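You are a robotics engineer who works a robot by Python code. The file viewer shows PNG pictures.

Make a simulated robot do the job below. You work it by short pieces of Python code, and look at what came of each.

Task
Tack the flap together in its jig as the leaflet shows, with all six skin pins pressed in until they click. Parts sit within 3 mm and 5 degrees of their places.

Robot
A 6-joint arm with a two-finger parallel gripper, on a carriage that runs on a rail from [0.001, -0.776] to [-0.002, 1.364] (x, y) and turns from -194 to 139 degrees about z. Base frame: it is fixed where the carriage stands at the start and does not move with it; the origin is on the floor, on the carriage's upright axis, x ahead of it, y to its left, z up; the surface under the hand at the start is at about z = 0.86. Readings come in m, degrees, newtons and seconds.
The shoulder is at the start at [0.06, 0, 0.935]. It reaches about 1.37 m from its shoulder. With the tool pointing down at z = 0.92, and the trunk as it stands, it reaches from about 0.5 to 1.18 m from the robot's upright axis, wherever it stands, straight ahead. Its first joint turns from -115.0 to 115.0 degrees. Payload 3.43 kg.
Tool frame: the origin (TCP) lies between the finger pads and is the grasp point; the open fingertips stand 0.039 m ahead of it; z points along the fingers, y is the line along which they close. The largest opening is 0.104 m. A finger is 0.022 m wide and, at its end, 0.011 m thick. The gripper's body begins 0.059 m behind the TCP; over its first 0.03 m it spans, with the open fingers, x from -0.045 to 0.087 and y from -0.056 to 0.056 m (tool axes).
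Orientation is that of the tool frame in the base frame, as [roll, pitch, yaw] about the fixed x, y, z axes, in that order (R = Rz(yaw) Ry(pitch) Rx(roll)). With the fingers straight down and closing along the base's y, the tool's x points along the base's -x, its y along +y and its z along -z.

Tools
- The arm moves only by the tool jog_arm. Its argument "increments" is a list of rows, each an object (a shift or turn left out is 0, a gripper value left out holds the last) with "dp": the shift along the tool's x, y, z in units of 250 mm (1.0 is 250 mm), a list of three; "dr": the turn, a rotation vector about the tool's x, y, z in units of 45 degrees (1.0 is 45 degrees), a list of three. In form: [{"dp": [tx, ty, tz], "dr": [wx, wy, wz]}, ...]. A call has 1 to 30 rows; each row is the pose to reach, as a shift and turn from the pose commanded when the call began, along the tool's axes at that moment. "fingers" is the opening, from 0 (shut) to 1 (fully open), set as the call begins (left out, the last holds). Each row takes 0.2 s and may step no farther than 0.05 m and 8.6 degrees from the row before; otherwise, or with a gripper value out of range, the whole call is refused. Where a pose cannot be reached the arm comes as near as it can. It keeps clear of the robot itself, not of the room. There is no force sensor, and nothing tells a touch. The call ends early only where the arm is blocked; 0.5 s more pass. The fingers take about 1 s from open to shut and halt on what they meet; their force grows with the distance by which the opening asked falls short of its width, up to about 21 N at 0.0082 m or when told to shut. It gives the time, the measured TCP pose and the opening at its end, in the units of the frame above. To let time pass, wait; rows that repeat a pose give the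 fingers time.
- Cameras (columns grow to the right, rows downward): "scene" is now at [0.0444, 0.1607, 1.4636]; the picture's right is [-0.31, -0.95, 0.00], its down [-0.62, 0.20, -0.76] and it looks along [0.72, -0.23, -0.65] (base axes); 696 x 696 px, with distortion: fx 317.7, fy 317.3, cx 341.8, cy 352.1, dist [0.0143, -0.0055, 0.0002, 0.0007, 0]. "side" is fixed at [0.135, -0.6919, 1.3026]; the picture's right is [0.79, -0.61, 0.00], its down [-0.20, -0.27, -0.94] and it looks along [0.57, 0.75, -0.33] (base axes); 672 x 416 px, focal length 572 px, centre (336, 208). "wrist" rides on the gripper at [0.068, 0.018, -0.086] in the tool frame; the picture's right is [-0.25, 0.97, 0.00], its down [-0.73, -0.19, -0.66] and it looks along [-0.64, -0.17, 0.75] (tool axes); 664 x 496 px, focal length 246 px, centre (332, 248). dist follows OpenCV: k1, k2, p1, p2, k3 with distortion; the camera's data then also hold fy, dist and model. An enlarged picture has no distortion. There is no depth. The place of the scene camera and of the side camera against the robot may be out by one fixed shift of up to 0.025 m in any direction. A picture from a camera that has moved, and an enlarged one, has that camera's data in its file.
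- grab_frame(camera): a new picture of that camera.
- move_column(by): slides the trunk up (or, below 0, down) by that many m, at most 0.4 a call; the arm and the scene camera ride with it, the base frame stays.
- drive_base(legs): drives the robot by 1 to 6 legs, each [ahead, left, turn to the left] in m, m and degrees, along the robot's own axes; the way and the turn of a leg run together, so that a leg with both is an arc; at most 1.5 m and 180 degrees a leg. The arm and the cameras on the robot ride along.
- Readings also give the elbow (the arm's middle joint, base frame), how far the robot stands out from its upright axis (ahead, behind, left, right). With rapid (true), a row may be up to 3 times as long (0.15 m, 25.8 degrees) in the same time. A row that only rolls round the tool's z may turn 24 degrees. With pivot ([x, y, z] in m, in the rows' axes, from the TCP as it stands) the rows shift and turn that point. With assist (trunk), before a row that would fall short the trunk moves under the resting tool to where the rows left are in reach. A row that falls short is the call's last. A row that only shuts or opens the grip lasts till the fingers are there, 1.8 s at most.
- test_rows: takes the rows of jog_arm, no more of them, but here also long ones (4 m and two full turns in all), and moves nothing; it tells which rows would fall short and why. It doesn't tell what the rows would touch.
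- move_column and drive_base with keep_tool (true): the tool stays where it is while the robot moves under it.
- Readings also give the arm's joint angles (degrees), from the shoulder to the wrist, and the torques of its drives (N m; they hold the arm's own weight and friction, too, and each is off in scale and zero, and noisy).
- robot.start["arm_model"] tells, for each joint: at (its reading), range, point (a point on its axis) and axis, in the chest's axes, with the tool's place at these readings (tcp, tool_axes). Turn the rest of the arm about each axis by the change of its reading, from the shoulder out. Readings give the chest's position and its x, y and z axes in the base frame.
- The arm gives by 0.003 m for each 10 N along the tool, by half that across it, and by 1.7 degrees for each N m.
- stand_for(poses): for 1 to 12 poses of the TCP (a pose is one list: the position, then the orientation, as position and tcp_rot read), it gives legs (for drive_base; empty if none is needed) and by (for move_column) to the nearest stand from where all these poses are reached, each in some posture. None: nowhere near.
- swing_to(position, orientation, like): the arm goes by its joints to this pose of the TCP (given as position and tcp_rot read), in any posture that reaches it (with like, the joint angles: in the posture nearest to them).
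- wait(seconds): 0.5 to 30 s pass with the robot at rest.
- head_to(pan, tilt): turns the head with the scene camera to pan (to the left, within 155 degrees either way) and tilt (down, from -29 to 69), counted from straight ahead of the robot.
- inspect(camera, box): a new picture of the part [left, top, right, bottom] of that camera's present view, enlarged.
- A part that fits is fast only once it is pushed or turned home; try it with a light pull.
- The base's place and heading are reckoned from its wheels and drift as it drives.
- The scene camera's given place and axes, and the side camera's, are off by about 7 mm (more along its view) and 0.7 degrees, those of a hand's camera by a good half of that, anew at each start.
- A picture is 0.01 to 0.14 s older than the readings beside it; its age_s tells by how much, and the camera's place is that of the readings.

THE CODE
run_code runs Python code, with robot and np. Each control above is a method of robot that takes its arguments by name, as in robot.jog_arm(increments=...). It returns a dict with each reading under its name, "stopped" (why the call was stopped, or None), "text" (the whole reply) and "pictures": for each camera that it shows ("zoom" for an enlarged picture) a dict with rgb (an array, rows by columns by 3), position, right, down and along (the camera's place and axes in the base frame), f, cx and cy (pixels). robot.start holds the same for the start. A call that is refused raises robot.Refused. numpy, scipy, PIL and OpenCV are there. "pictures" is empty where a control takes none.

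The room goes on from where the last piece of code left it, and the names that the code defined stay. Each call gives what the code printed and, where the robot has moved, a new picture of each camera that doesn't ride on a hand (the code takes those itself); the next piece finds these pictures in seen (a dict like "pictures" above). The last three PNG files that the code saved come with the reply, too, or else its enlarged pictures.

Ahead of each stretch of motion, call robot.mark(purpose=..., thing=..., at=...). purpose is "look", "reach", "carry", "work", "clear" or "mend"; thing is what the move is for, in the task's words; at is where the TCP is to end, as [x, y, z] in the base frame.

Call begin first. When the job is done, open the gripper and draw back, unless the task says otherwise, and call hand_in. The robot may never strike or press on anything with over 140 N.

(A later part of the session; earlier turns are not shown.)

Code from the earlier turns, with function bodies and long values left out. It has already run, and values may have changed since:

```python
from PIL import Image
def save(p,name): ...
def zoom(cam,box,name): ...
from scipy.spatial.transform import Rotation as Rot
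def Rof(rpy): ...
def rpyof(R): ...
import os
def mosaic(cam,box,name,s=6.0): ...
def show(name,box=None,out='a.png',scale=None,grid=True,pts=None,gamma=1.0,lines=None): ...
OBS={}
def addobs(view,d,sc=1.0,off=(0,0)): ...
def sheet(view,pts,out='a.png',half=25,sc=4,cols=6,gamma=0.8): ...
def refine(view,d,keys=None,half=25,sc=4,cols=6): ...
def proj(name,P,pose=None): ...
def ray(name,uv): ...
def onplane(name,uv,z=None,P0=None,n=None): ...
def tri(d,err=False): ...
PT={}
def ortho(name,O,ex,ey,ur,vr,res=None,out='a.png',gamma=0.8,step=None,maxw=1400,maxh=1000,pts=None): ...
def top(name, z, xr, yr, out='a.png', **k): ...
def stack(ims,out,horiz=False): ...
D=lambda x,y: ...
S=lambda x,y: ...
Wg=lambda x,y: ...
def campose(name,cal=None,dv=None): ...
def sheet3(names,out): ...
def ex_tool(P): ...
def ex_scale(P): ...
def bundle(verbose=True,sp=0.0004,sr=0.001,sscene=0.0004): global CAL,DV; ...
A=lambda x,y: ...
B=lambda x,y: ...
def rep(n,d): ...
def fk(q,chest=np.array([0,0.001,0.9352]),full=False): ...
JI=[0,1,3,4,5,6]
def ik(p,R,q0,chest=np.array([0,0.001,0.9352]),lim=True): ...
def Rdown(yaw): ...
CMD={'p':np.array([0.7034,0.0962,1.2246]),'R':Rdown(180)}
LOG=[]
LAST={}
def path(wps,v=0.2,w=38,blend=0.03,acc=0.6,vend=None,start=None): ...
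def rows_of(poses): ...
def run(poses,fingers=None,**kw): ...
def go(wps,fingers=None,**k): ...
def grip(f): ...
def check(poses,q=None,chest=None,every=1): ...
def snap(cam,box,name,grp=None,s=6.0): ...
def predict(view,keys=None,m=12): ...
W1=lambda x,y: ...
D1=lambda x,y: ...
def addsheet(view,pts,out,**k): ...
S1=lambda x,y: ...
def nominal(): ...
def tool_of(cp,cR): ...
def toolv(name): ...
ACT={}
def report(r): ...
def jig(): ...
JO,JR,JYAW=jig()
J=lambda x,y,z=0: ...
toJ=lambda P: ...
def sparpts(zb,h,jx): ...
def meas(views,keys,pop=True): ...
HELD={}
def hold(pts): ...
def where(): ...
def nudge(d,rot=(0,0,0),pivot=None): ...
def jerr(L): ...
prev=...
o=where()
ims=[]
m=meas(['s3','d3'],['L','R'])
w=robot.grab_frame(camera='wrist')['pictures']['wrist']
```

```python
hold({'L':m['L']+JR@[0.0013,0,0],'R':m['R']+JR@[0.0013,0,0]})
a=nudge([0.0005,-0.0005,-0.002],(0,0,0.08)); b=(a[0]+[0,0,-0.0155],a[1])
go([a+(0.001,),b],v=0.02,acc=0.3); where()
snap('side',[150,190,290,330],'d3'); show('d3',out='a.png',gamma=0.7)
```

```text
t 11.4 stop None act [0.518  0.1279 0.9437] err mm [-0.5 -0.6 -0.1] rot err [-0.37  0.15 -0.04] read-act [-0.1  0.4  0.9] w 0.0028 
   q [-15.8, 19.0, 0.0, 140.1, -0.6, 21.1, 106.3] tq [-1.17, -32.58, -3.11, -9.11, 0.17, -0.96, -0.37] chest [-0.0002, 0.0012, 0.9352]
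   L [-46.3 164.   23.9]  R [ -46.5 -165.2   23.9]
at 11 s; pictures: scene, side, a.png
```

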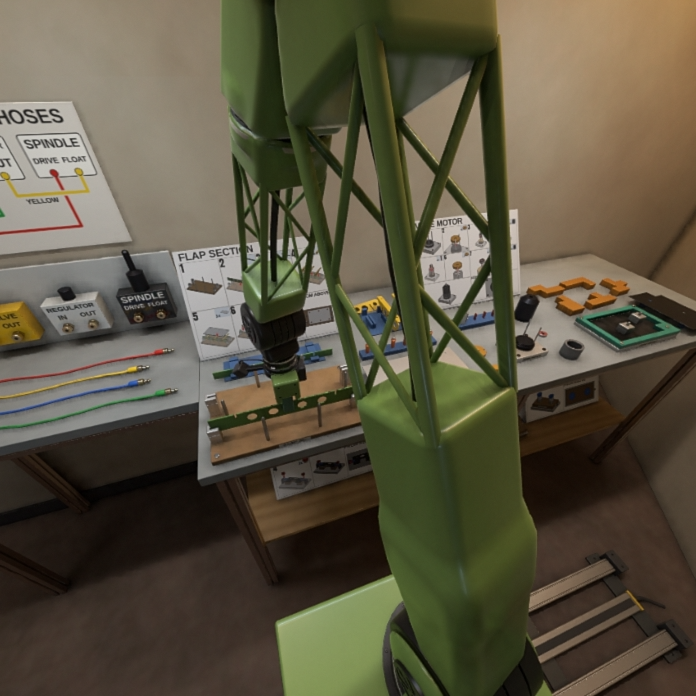

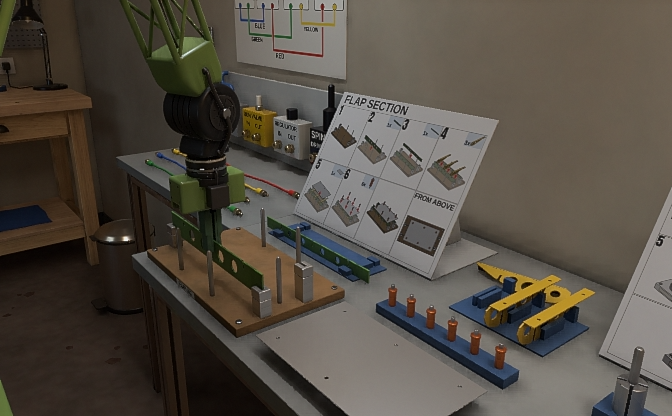

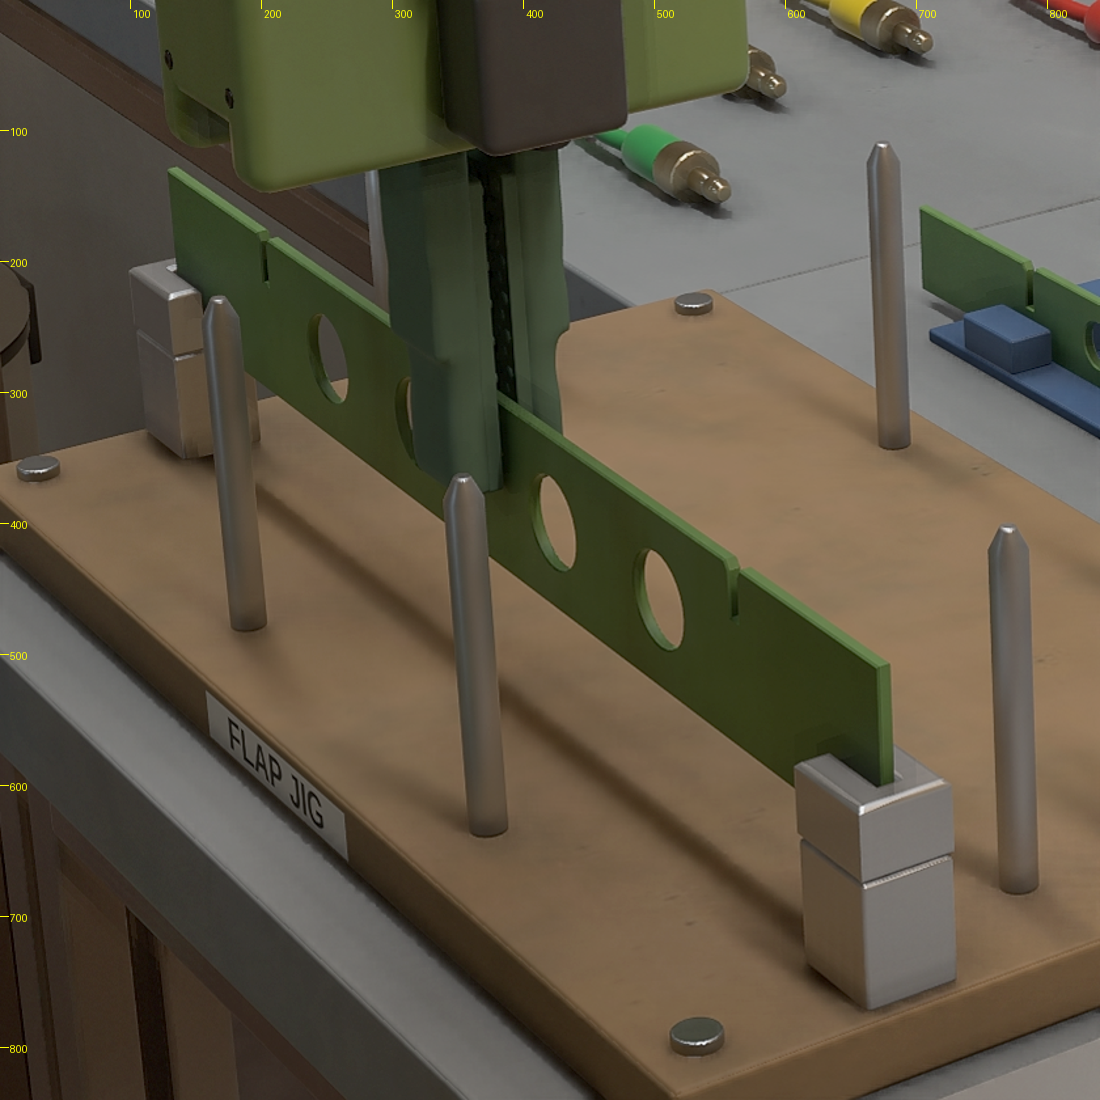

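```python
snap('scene',[195,365,375,481],'s3',grp='s0')
def pickshow(views,pts,out='a.png',half=20,sc=5,gamma=0.6,cols=6):
    ims=[]
    for n in views:
        OBS[n]={k:proj(n,P) for k,P in pts.items()}
        sheet(n,OBS[n],'t.png',half=half,sc=sc,gamma=gamma,cols=cols); ims.append(Image.open('t.png').copy())
    os.remove('t.png'); stack(ims,out)
    global PICK; PICK=(list(views),list(pts),half,sc,cols)
def pickset(*ds,pop=True):
    views,keys,half,sc,cols=PICK; S=2*half*sc+4; rows=(len(keys)+cols-1)//cols
    for i,(n,d) in enumerate(zip(views,ds)):
        y0=i*(rows*S+4)
        dd={k:(None if d.get(k) is None else (d[k][0],d[k][1]-y0)) for k in keys}
        refine(n,dd,keys=keys,half=half,sc=sc,cols=cols)
    ks=[k for k in keys if sum(k in OBS[n] for n in views)>=2]
    return meas(views,ks,pop)
pickshow(['s3','d3'],{'TL':J(-0.0474,0.165,0.0642),'TR':J(-0.0474,-0.165,0.0642)})
```

```text
at 11 s; pictures: a.png
```

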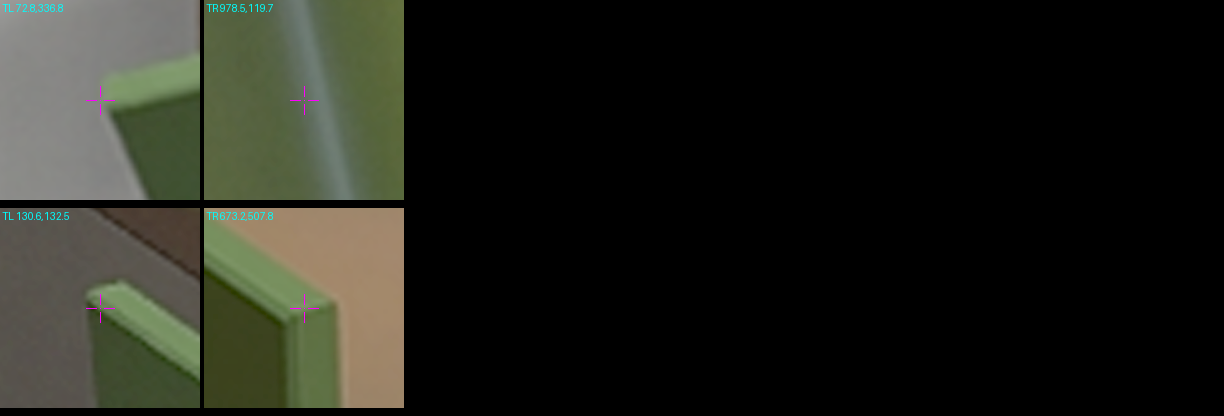

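```python
robot.mark(purpose='work',thing='tall front spar',at=(CMD['p']+[0,0,-0.002]).tolist())
go([nudge([-0.0006,0.0003,-0.003])],v=0.02,acc=0.2); where()
snap('side',[150,190,290,330],'d3');snap('scene',[195,365,375,481],'s3',grp='s0')
pickshow(['s3','d3'],{'TL':J(-0.0474,0.165,0.0642),'TR':J(-0.0474,-0.165,0.0642)})
```

```text
t 12.0 stop None act [0.5167 0.1283 0.944 ] err mm [-1.2 -0.6  3.2] rot err [-0.23  0.09 -0.02] read-act [1.1 0.2 0.3] w 0.0028 
   q [-15.8, 19.1, 0.0, 140.1, -0.5, 20.8, 106.3] tq [-2.53, -26.74, -4.56, -2.69, -0.07, -0.38, -0.27] chest [-0.0003, 0.001, 0.9354]
   L [-47.6 164.4  24.6]  R [ -47.7 -164.8   23.8]
at 12 s; pictures: scene, side, a.png
```

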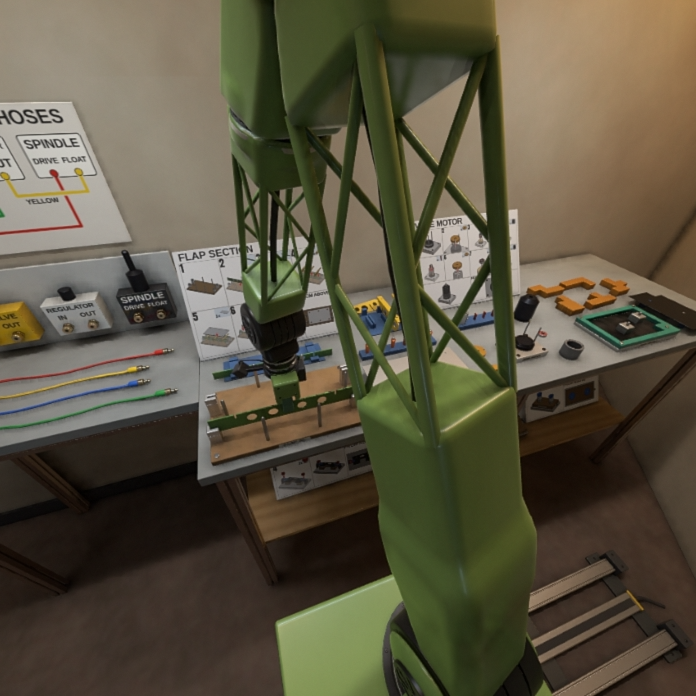

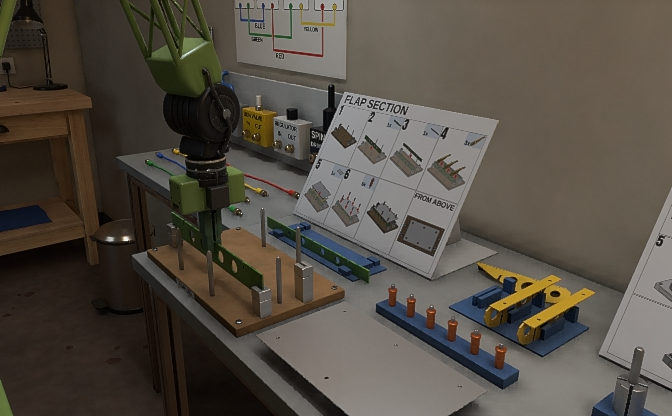

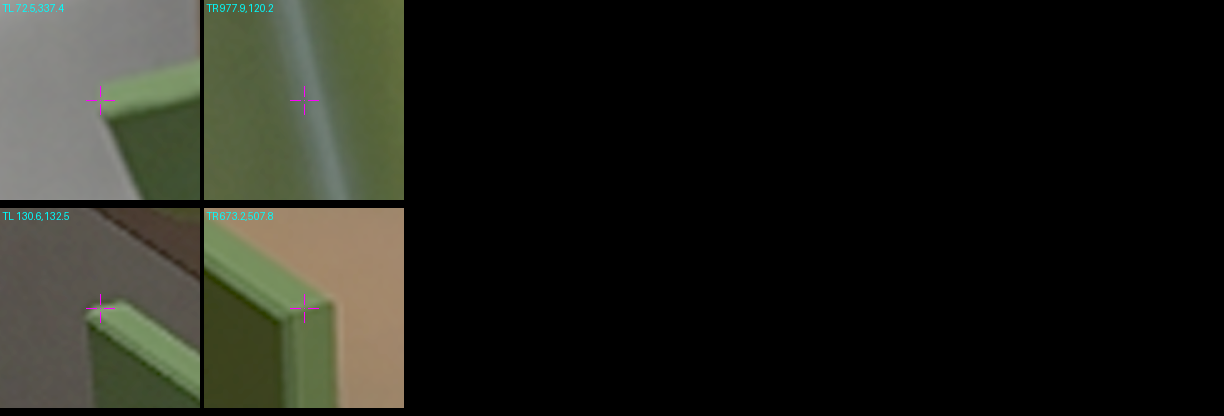

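```python
robot.mark(purpose='clear',thing='tall front spar',at=(CMD['p']+[0,0,0.05]).tolist())
run([(CMD['p']+[0,0,0.002],CMD['R']),(CMD['p']+[0,0,0.003],CMD['R'])],fingers=0.22)
c=(PT['S2L']+PT['S2R'])/2; print(c, np.degrees(np.arctan2(-(PT['S2L']-PT['S2R'])[0],(PT['S2L']-PT['S2R'])[1])))
tgt=c+[0.0007,-0.0003,0.0035]
robot.mark(purpose='reach',thing='short rear spar',at=tgt.tolist())
a=CMD['p'].copy(); RS=Rdown(90.2)
go([([a[0],a[1],1.0],RS),([tgt[0],tgt[1],1.0],RS),(tgt,RS)],blend=0.035)
```

```text
t 12.7 stop None act [0.5169 0.1283 0.9443] err mm [-0.9 -0.5  0.5] rot err [-0.21  0.05 -0.03] read-act [1.2 0.3 0.2] w 0.0229 
   q [-15.8, 19.0, 0.0, 140.1, -0.5, 20.8, 106.3] tq [-2.74, -33.53, -2.95, -5.5, -0.03, 0.03, -0.19] chest [-0.0002, 0.0011, 0.9351]
[0.7243 0.1296 0.8884] 0.2849286958797708
t 15.5 stop None act [0.7249 0.1284 0.8912] err mm [-0.2 -0.9 -0.7] rot err [-0.2   0.08 -0.14] read-act [0.6 0.5 0.5] w 0.0229 
   q [-11.1, 33.2, 0.0, 118.1, -0.4, 28.7, 101.4] tq [-2.15, -50.3, -2.54, -6.3, -0.14, -0.49, -0.29] chest [-0.0001, 0.0011, 0.9352]
at 16 s; pictures: scene, side
```

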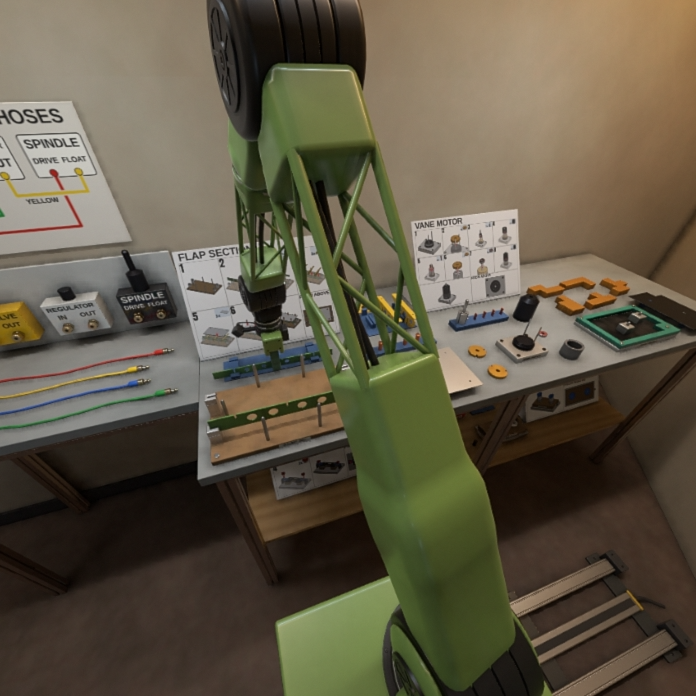

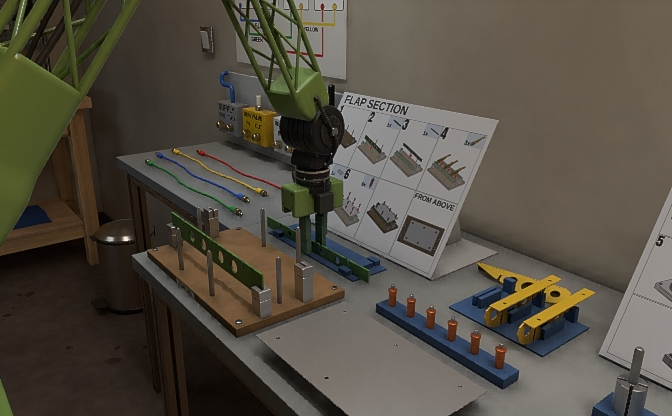

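```python
grip(0)
assert 0.001<LAST['gripper_width']<0.004
off=ACT['p']-c; print(off)
hold({'L':PT['S2L']-[0,0,0.0236],'R':PT['S2R']-[0,0,0.0236]})
seat=J(0.0291,0.0001,0.0642)+[0,off[1],off[2]]
tgt=seat+[0.0007,0.0005,0.016+0.0045]
robot.mark(purpose='carry',thing='short rear spar',at=seat.tolist())
a=CMD['p'].copy()
go([([a[0],a[1],1.008],RS),([tgt[0],tgt[1],1.008],RS,0.025),(tgt,RS)],blend=0.03,v=0.2); where()
snap('side',[200,180,312,300],'d3'); snap('scene',[195,345,375,461],'s3',grp='s0')
o=where()
pickshow(['s3','d3'],{'TL':o['L']+[0,0,0.0236],'TR':o['R']+[0,0,0.0236],'BL':o['L']-[0.0013,0,0],'BR':o['R']-[0.0013,0,0]})
```

```text
t 16.3 stop None act [0.7245 0.1285 0.8913] err mm [-0.5 -0.8 -0.6] rot err [-0.19  0.1  -0.13] read-act [0.6 0.4 0.5] w 0.0027 
   q [-11.1, 33.2, 0.0, 118.1, -0.3, 28.7, 101.3] tq [-1.68, -49.87, -3.82, -8.23, 0.03, -0.24, -0.38] chest [-0.0001, 0.0011, 0.9352]
[ 0.0002 -0.0011  0.0029]
t 18.7 stop None act [0.5934 0.1294 0.9669] err mm [-0.6  1.2  0.1] rot err [-0.15  0.02 -0.24] read-act [ 0.3  0.1 -0.6] w 0.0027 
   q [-13.7, 20.8, 0.0, 130.6, -0.4, 28.6, 104.0] tq [-4.47, -38.36, -2.64, -6.99, -0.18, -0.19, -0.35] chest [0.0, 0.0011, 0.9352]
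   L [ 29.5 166.8  61.3]  R [  28.6 -163.1   61.1]
   L [ 29.5 166.8  61.3]  R [  28.6 -163.1   61.1]
at 19 s; pictures: scene, side, a.png
```

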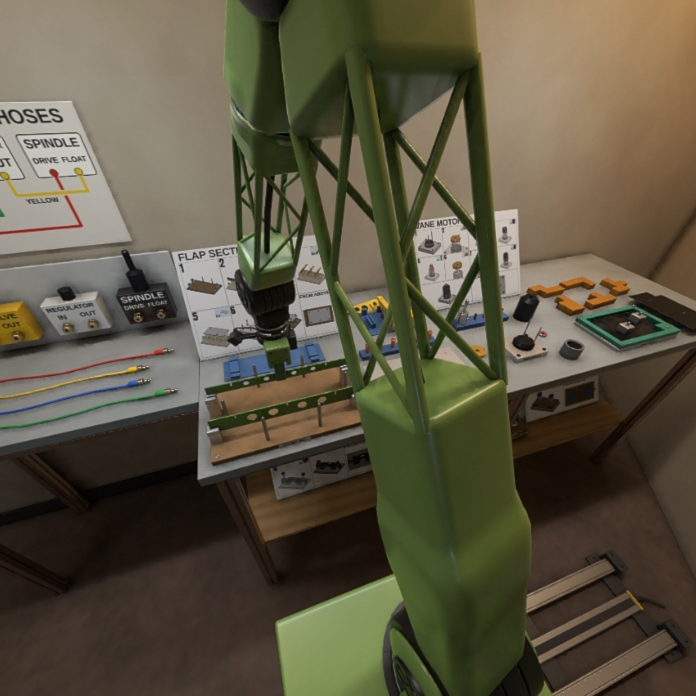

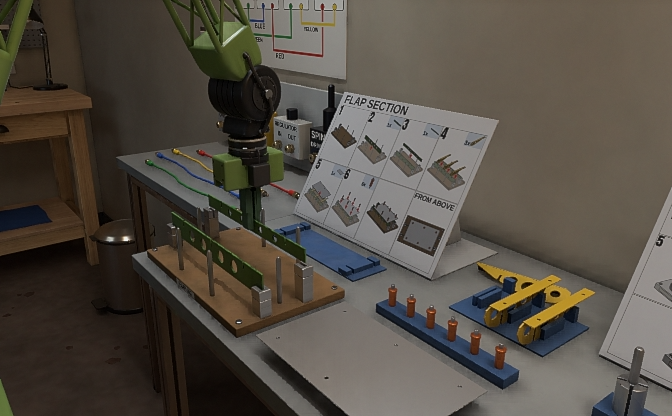

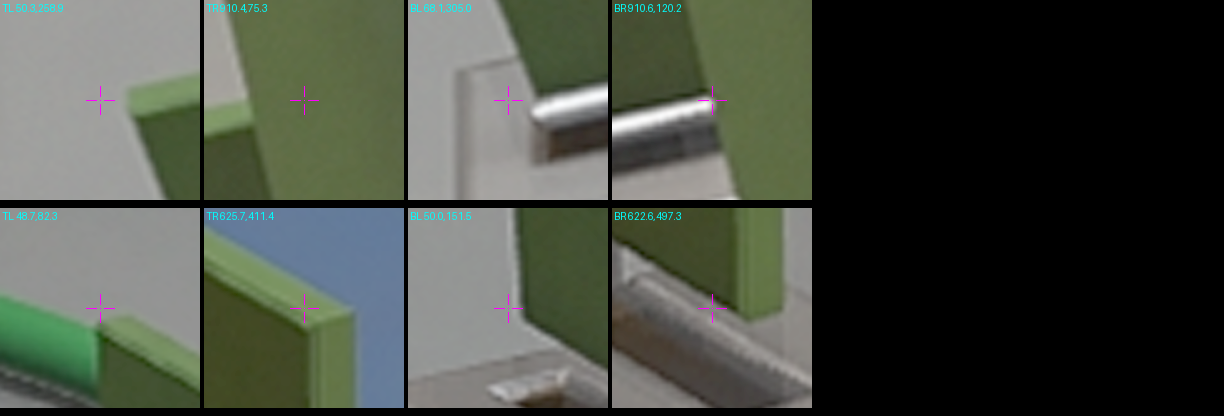

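```python
m=pickset(dict(TL=(128,104),BL=(536,100)),dict(TL=(113,322),TR=(333,320),BL=(523,319),BR=(741,323)),pop=False)
# right end: side ray with the known length, plus the top edge seen from the head
for k,yy in (('TR',m['TL']),('BR',m['BL'])):
    X=onplane('d3',OBS['d3'][k],P0=yy-JR[:,1]*0.33,n=JR[:,1]); print(k,toJ(X)*1000)
uv=OBS['s3'].get('TR'); 
e=proj('s3',o['R']+[0,0,0.0236])+(np.array([240,114])-[304,100])/5
print('top edge near right end from the head',toJ(onplane('s3',e,z=onplane('d3',OBS['d3']['TR'],P0=m['TL']-JR[:,1]*0.33,n=JR[:,1])[2]))*1000)
OBS['s3']={};OBS['d3']={}
```

```text
TL J [ 29.3895 165.0732  84.3059] [0.19 0.19]
BL J [ 28.2028 164.9704  60.9454] [0.18 0.18]
TR [  29.1605 -164.9268   84.5408]
BR [  27.7986 -165.0296   60.8528]
top edge near right end from the head [  28.7884 -157.7051   84.5408]
at 19 s; pictures: none, as the robot has not moved
```

```python
go([nudge([0,0,-0.0228])],v=0.025,acc=0.3); where()
snap('side',[200,180,312,300],'d3'); snap('scene',[195,345,375,461],'s3',grp='s0')
pickshow(['s3','d3'],{'TL':J(0.0291,0.165,0.0642),'TR':J(0.0291,-0.165,0.0642)}); OBS['s3']={};OBS['d3']={}
show('d3',out='b.png',gamma=0.7)
```

```text
t 20.3 stop None act [0.5941 0.1293 0.9465] err mm [0.  1.1 2.6] rot err [-0.22 -0.06 -0.14] read-act [-0.1 -1.1 -0. ] w 0.0027 
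   q [-13.7, 22.5, 0.0, 131.6, -0.5, 25.8, 104.1] tq [-2.07, -33.6, -3.31, -6.55, -0.58, -0.02, -0.01] chest [-0.0002, 0.0011, 0.9353]
   L [ 29.9 166.6  40.8]  R [  29.6 -163.3   41. ]
at 20 s; pictures: scene, side, a.png, b.png
```

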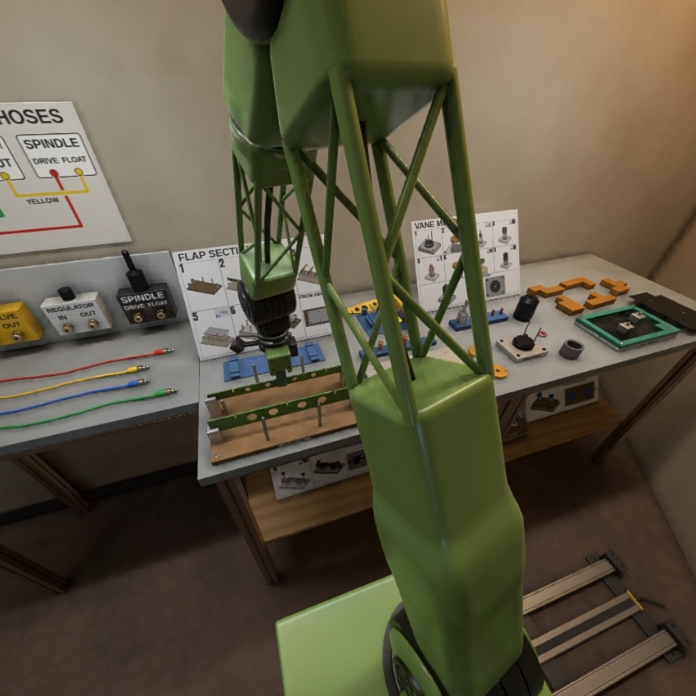

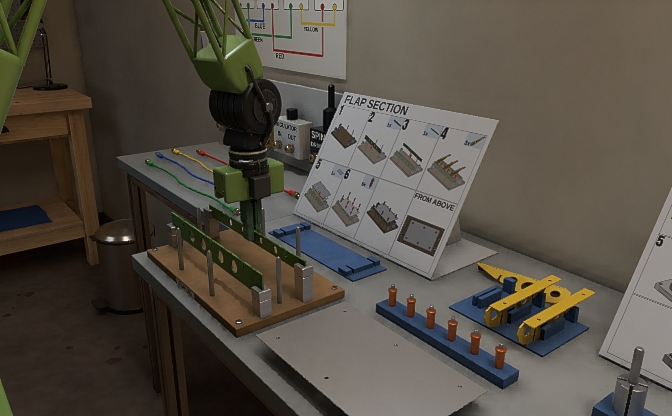

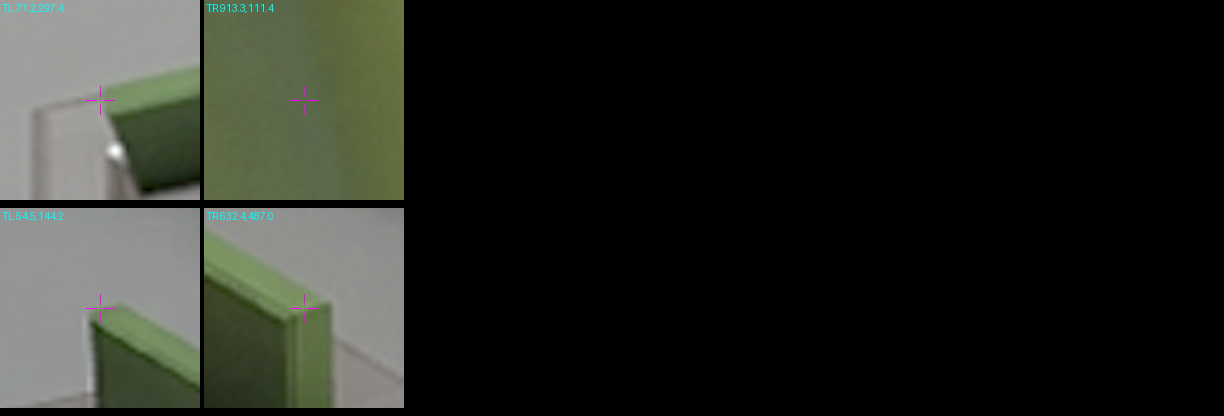

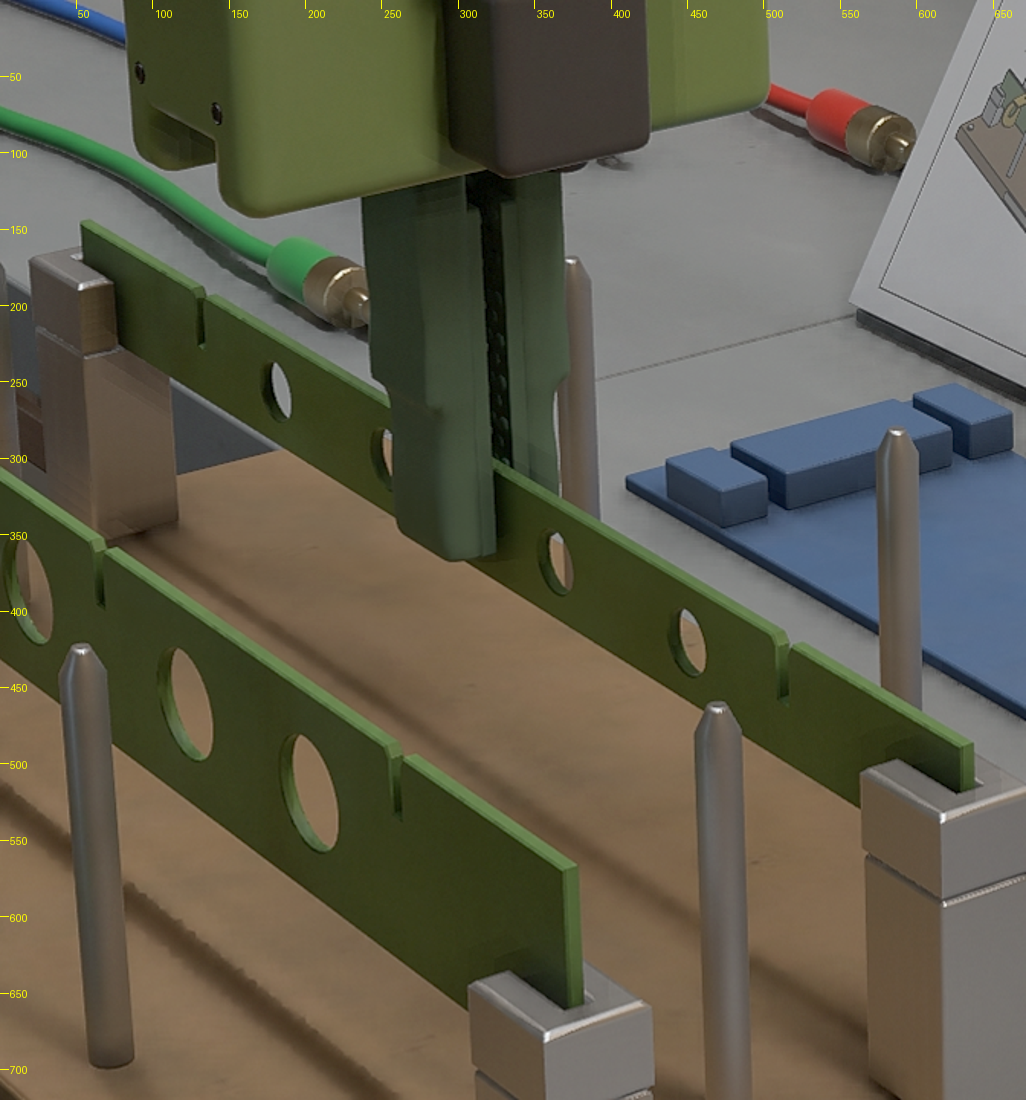

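```python
def ribframe(F,B):
    t=(B-F); t/=np.linalg.norm(t); s=np.cross([0,0,1],t); s/=np.linalg.norm(s); u=np.cross(t,s); return F,np.array([t,s,u]).T
for k in ('r2F','r2B','r3F','r3B'): print(k,PT[k])
O2,Q2=ribframe(PT['r2F'],PT['r2B']); O3,Q3=ribframe(PT['r3F'],PT['r3B']); print(rpyof(Q2),rpyof(Q3),np.linalg.norm(PT['r3F']-PT['r3B']))
stack([ortho('w0',O3+Q3[:,1]*0.0095,Q3[:,0],Q3[:,2],(-0.045,0.145),(0.008,-0.052),out=None,step=0.01),
ortho('w0',O3,Q3[:,0],Q3[:,1],(-0.045,0.145),(0.016,-0.014),out=None,step=0.01),
ortho('d0',O3+Q3[:,1]*0.0065,Q3[:,0],Q3[:,2],(-0.045,0.145),(0.008,-0.052),out=None,step=0.01)],'a.png')
A=lambda x,y:(2050+x/1.75,400+y/1.75); B=lambda x,y:(860+x/3.182,40+y/3.182)
FR={}
FR['fl_nose']=rep('flange nose corner',{'d0':A(1007,342),'s0':B(794,140)})
FR['hole1']=rep('hole1',{'d0':A(881,393),'s0':B(790,229)})
FR['slotB']=rep('rear slot end',{'d0':A(312,193),'s0':B(341,353)})
FR['slotBm']=rep('rear slot mouth tail side',{'d0':A(258,234),'s0':B(358,408)})
FR['slotBn']=rep('rear slot mouth nose side',{'d0':A(295,254),'s0':B(396,405)})
FR['tail']=rep('tail',{'d0':A(65,58),'s0':B(60,376)})
t=FR['tail']-FR['fl_nose']; print(np.linalg.norm(t)); t/=np.linalg.norm(t)
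def frame_fallen(roll):
    h=np.cross(t,[0,0,1]); h/=np.linalg.norm(h); u=h*np.cos(roll)+np.array([0,0,1])*np.sin(roll); u-=t*(u@t); u/=np.linalg.norm(u); return np.array([t,np.cross(u,t),u]).T
QF=frame_fallen(np.radians(20)); OF=FR['fl_nose']+t*0.0225
for k in FR: print(k,(FR[k]-OF)@QF*1000)
stack([ortho(n,OF,QF[:,0],QF[:,2],(-0.045,0.145),(0.008,-0.052),out=None,step=0.01) for n in ('s0','d0')],'b.png')
```

```text
r2F [ 0.785 -0.266  0.909]
r2B [ 0.901  -0.2637  0.9091]
r3F [ 0.7854 -0.322   0.909 ]
r3B [ 0.9013 -0.3198  0.9091]
[ 0.     -0.0615  1.1071] [ 0.     -0.0692  1.0902] 0.11592669241300008
flange nose corner [ 0.9567 -0.2645  0.8774] [0.33 0.33]
hole1 [ 0.937  -0.256   0.8712] [0.29 0.29]
rear slot end [ 0.92   -0.1614  0.873 ] [0.23 0.23]
rear slot mouth tail side [ 0.9078 -0.1605  0.8689] [0.36 0.36]
rear slot mouth nose side [ 0.9079 -0.1678  0.8681] [0.26 0.26]
tail [ 0.921  -0.1087  0.8776] [0.44 0.44]
0.1598552087381971
fl_nose [-22.5  -0.    0. ]
hole1 [ -9.9054   0.0142 -18.3839]
slotB [ 86.1469   0.0764 -13.557 ]
slotBm [ 89.7401   0.2228 -25.9467]
slotBn [ 82.5618  -0.0428 -27.5972]
tail [137.3552  -0.       0.    ]
at 20 s; pictures: a.png, b.png
```

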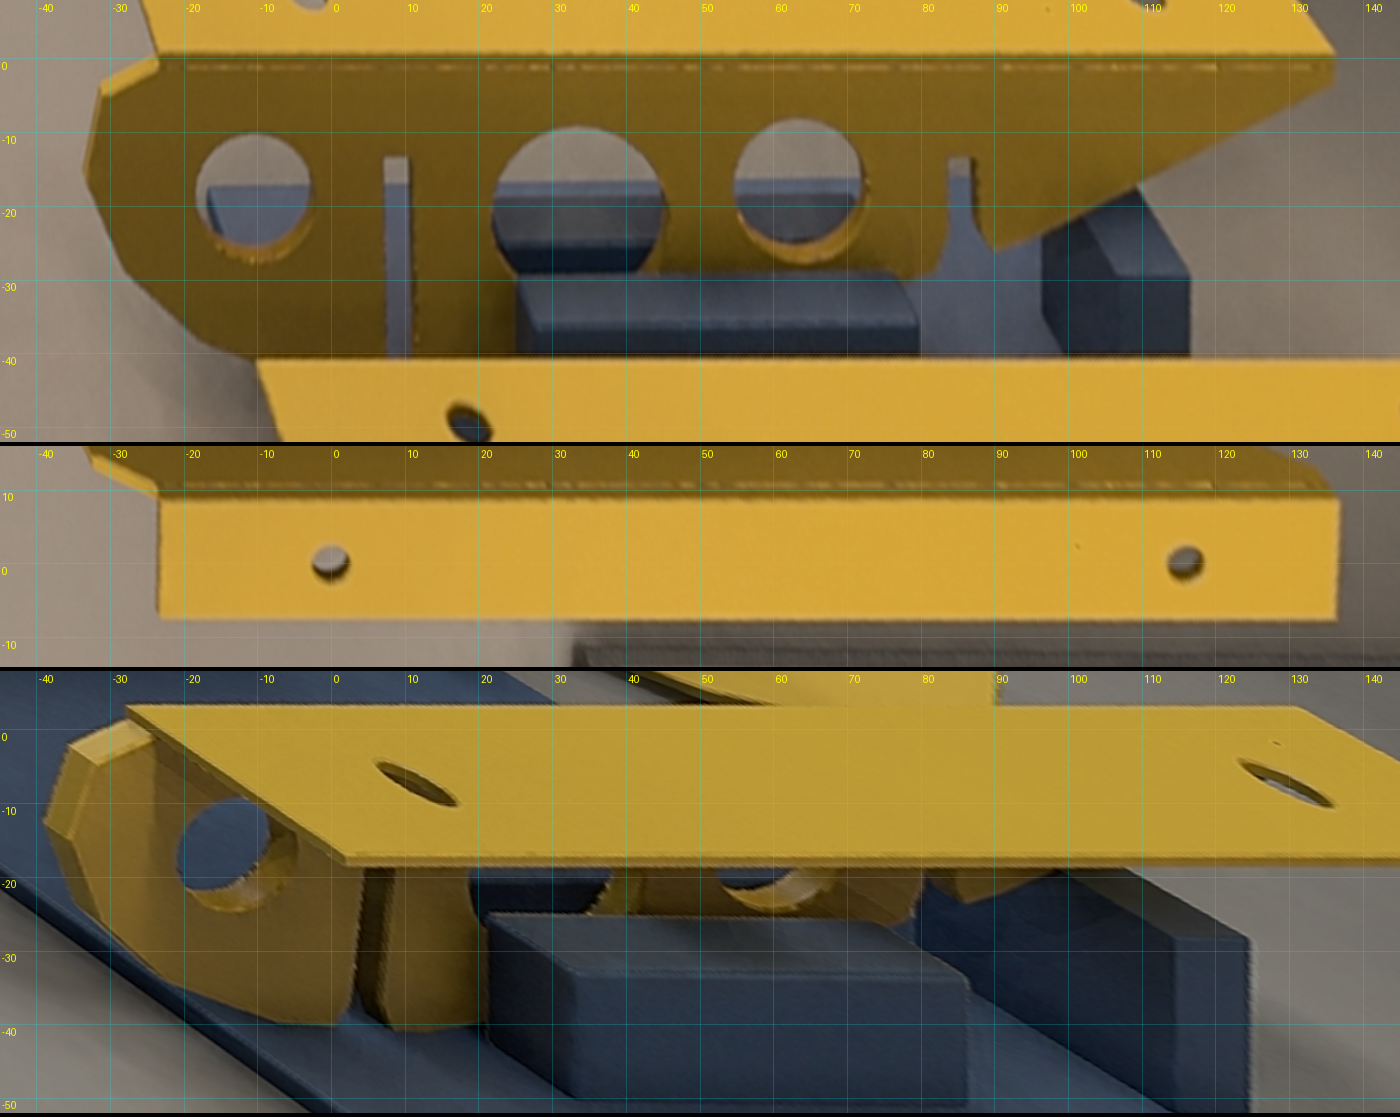

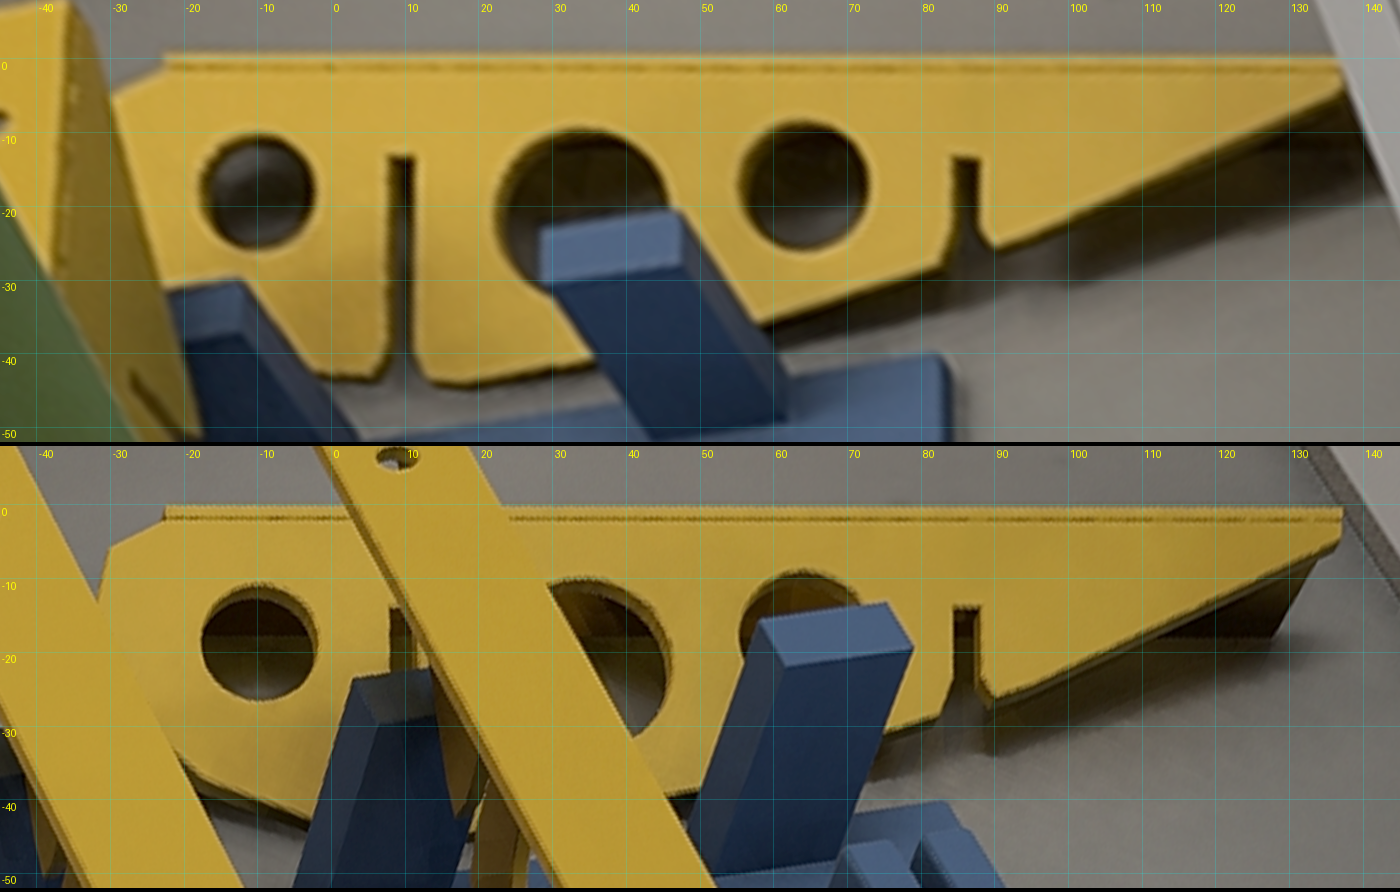

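```python
robot.mark(purpose='clear',thing='short rear spar',at=(CMD['p']+[0,0,0.05]).tolist())
run([(CMD['p']+[0,0,0.002],CMD['R']),(CMD['p']+[0,0,0.0035],CMD['R'])],fingers=0.34)
GT=np.array([0.047,0.0008,0.009])
tgt=O2+Q2@GT; RR=Rdown(180+1.1)
robot.mark(purpose='reach',thing='first rib',at=tgt.tolist())
a=CMD['p'].copy()
ps=path([([a[0],a[1],1.01],RS),([tgt[0],tgt[1],1.0],RR),(tgt,RR)],blend=0.04)
print(len(ps)); run(ps)
snap('wrist',[200,0,480,330],'w4',s=5); show('w4',out='a.png',gamma=0.7)
```

```text
t 21.0 stop None act [0.5932 0.128  0.9491] err mm [-0.8 -0.2  1.7] rot err [-0.3  -0.15 -0.21] read-act [ 0.6  0.5 -0.5] w 0.0351 
   q [-13.7, 22.4, 0.0, 131.6, -0.6, 26.0, 104.2] tq [-2.78, -36.42, -3.17, -5.46, 0.19, -0.05, -0.3] chest [-0.0002, 0.0011, 0.9352]
18
t 25.1 stop None act [ 0.8329 -0.2629  0.9182] err mm [0.9 1.3 0.1] rot err [-0.13  0.06  0.13] read-act [ 0.4 -0.1 -0.6] w 0.0351 
   q [18.8, 39.2, 0.0, 98.3, -0.3, 42.6, -19.7] tq [-2.96, -59.33, -3.34, -9.65, -0.19, -0.32, -0.18] chest [-0.0001, 0.0011, 0.9352]
at 25 s; pictures: scene, side, a.png
```

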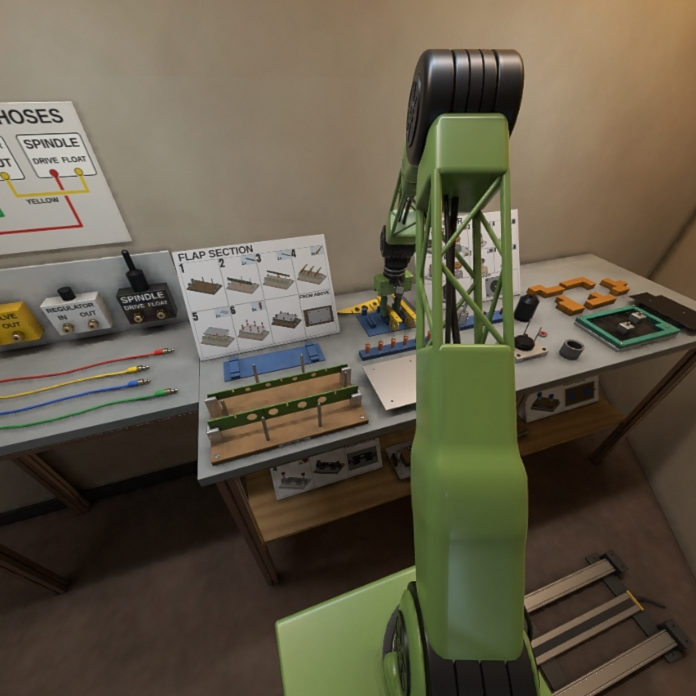

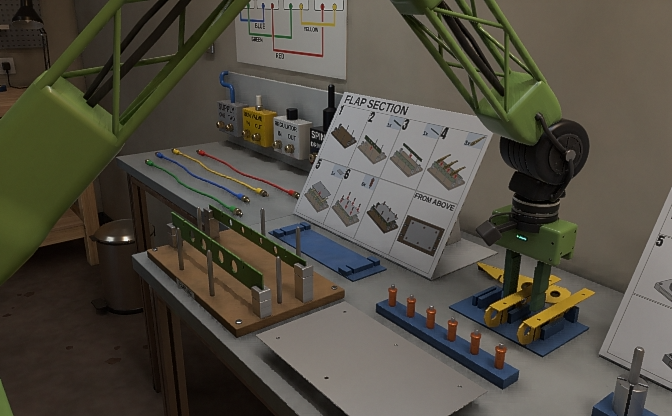

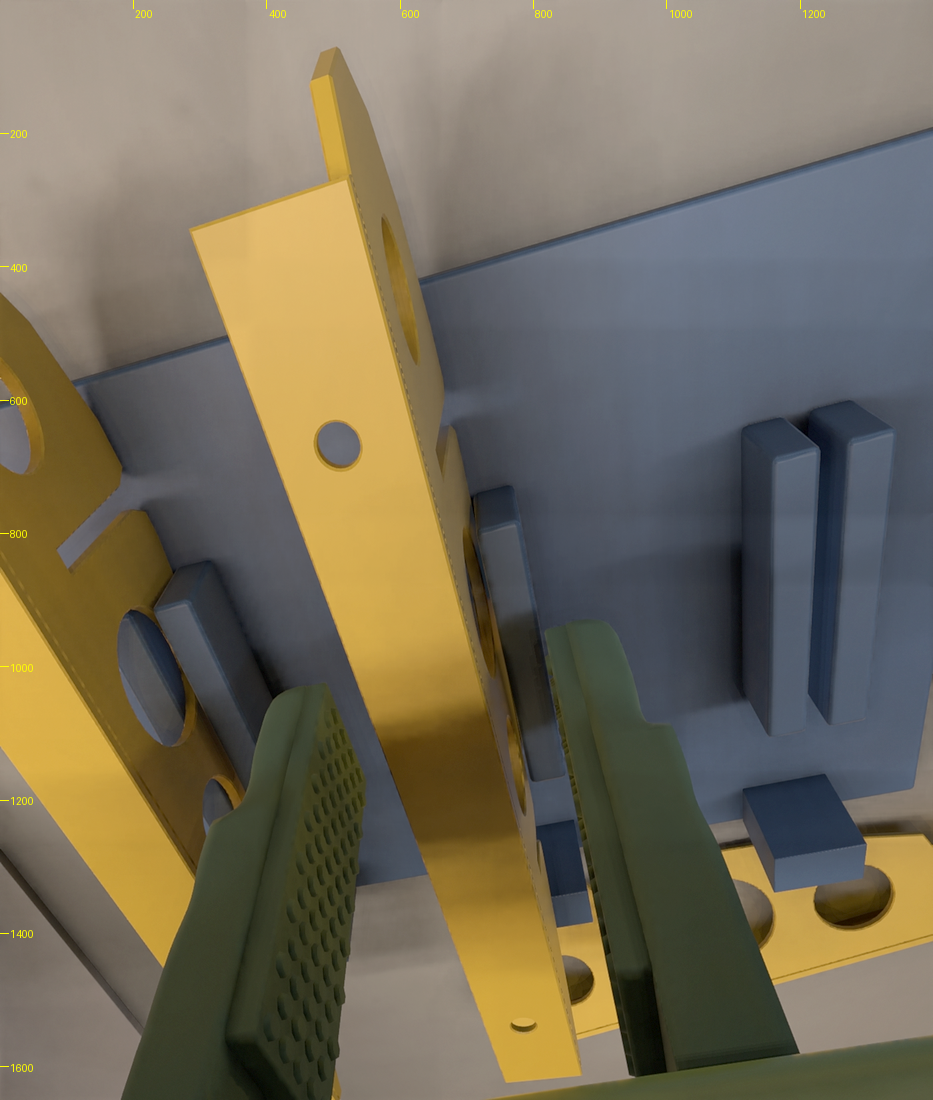

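```python
W4=lambda x,y:(x*1.5,y*1.5)
pc,Rc=toolv('w4')
for n,uv in dict(F=W4(338,445),B=W4(523,1024),cNf=W4(191,231),cNw=W4(347,178),cTf=W4(506,1082),cTw=W4(581,1075)).items():
    X=onplane('w4',uv,z=0.909); print(n,X,'tool',(X-pc)@Rc*1000,'rib',(X-O2)@Q2*1000)
for n,uv in [('tL',W4(545,628)),('tR',W4(328,686))]:
    X=onplane('w4',uv,P0=pc+Rc@[0.0103,0,0],n=Rc[:,0]); print(n,(X-pc)@Rc)
```

```text
F [ 0.7847 -0.265   0.909 ] tool [48.2249 -1.0544  9.2213] rib [-0.2916  0.9388  0.0066]
B [ 0.9004 -0.2628  0.909 ] tool [-67.5392  -1.2536   9.092 ] rib [115.4727   0.9966  -0.1178]
cNf [ 0.7619 -0.2732  0.909 ] tool [71.1716 -8.6867  9.2645] rib [-23.2212  -6.7444   0.0312]
cNw [ 0.7615 -0.2566  0.909 ] tool [71.1843  7.8818  9.2265] rib [-23.2707   9.824    0.0313]
cTf [ 0.9207 -0.27    0.909 ] tool [-87.6702  -8.9537   9.0871] rib [135.6208  -6.6587  -0.1394]
cTw [ 0.9218 -0.2534  0.909 ] tool [-89.0837   7.6154   9.0475] rib [136.9974   9.9135  -0.1409]
tL [0.0103 0.0185 0.0259]
tR [ 0.0103 -0.0174  0.0235]
at 25 s; pictures: none, as the robot has not moved
```

```python
run([(CMD['p']+[0,-0.0005,0],CMD['R'])]*2,fingers=0)
snap('wrist',[200,0,480,330],'w5',s=5); show('w5',out='a.png',gamma=0.7)
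```

```text
t 26.0 stop None act [ 0.8317 -0.2633  0.9182] err mm [-0.2  1.4  0.2] rot err [ 0.11  0.11 -0.1 ] read-act [ 1.4  0.8 -0.8] w 0.017 
   q [18.8, 39.2, 0.0, 98.3, 0.1, 42.7, -19.9] tq [1.12, -59.44, -2.4, -11.43, -0.75, -0.21, -0.2] chest [-0.0001, 0.0012, 0.9352]
at 26 s; pictures: scene, side, a.png
```

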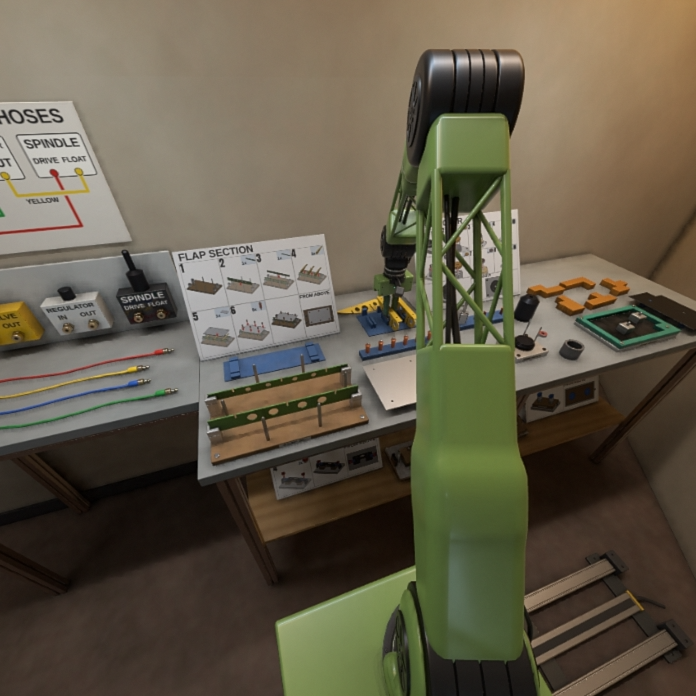

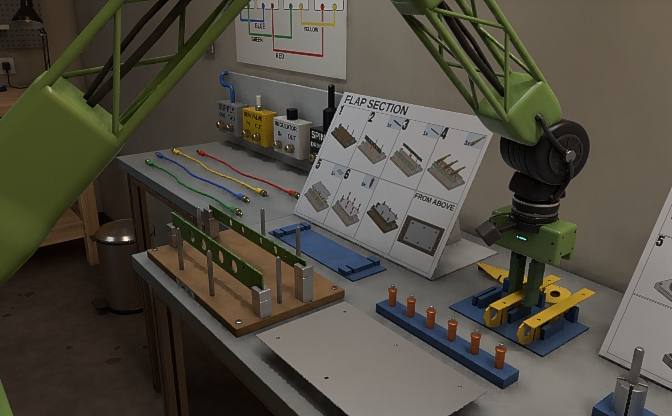

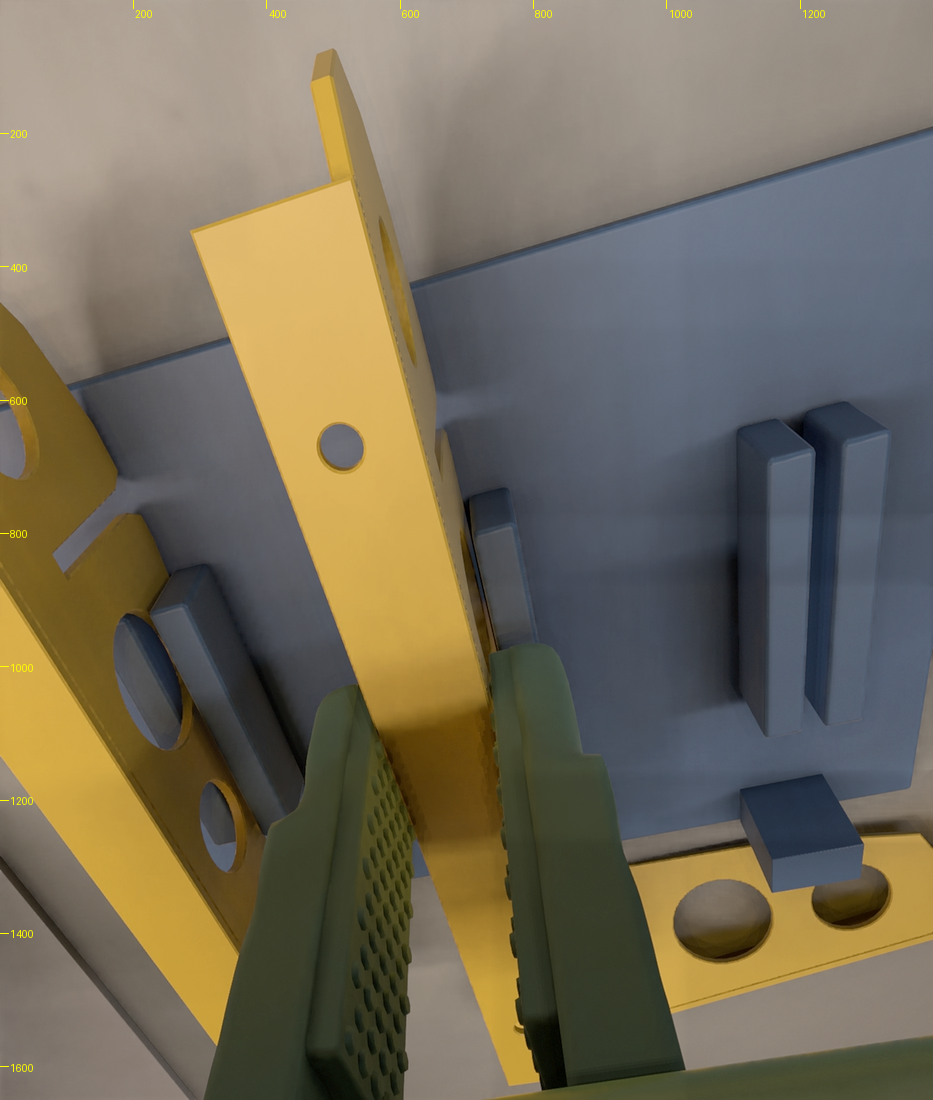

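```python
seat=J(-0.0567+0.048,-0.0072,0.0657+0.0092); RJ=Rdown(180+JYAW)
tgt=seat+[0,0,0.047]
robot.mark(purpose='carry',thing='first rib',at=seat.tolist())
a=CMD['p'].copy()
go([([a[0],a[1],0.965],CMD['R'],0.01),([a[0]-0.02,a[1]+0.02,1.03],RJ,0.04),([tgt[0]+0.0,tgt[1],1.03],RJ,0.02),(tgt,RJ)])
snap('wrist',[100,0,560,330],'w6',s=5); show('w6',out='a.png',gamma=0.7)
snap('side',[180,170,292,280],'d6'); show('d6',out='b.png',gamma=0.7)
snap('scene',[225,330,341,446],'s6',grp='s0'); show('s6',out='c.png',gamma=0.7)
```

```text
t 30.0 stop None act [0.554  0.1207 0.9997] err mm [-1.5 -0.6 -1.4] rot err [-0.23  0.05  0.3 ] read-act [1.9 1.4 0.4] w 0.017 
   q [-13.8, 16.0, 0.0, 133.1, -0.1, 31.1, 13.3] tq [-3.17, -32.56, -2.71, -8.53, 0.05, 0.0, -0.34] chest [-0.0001, 0.0011, 0.9352]
at 30 s; pictures: scene, side, a.png, b.png, c.png
```

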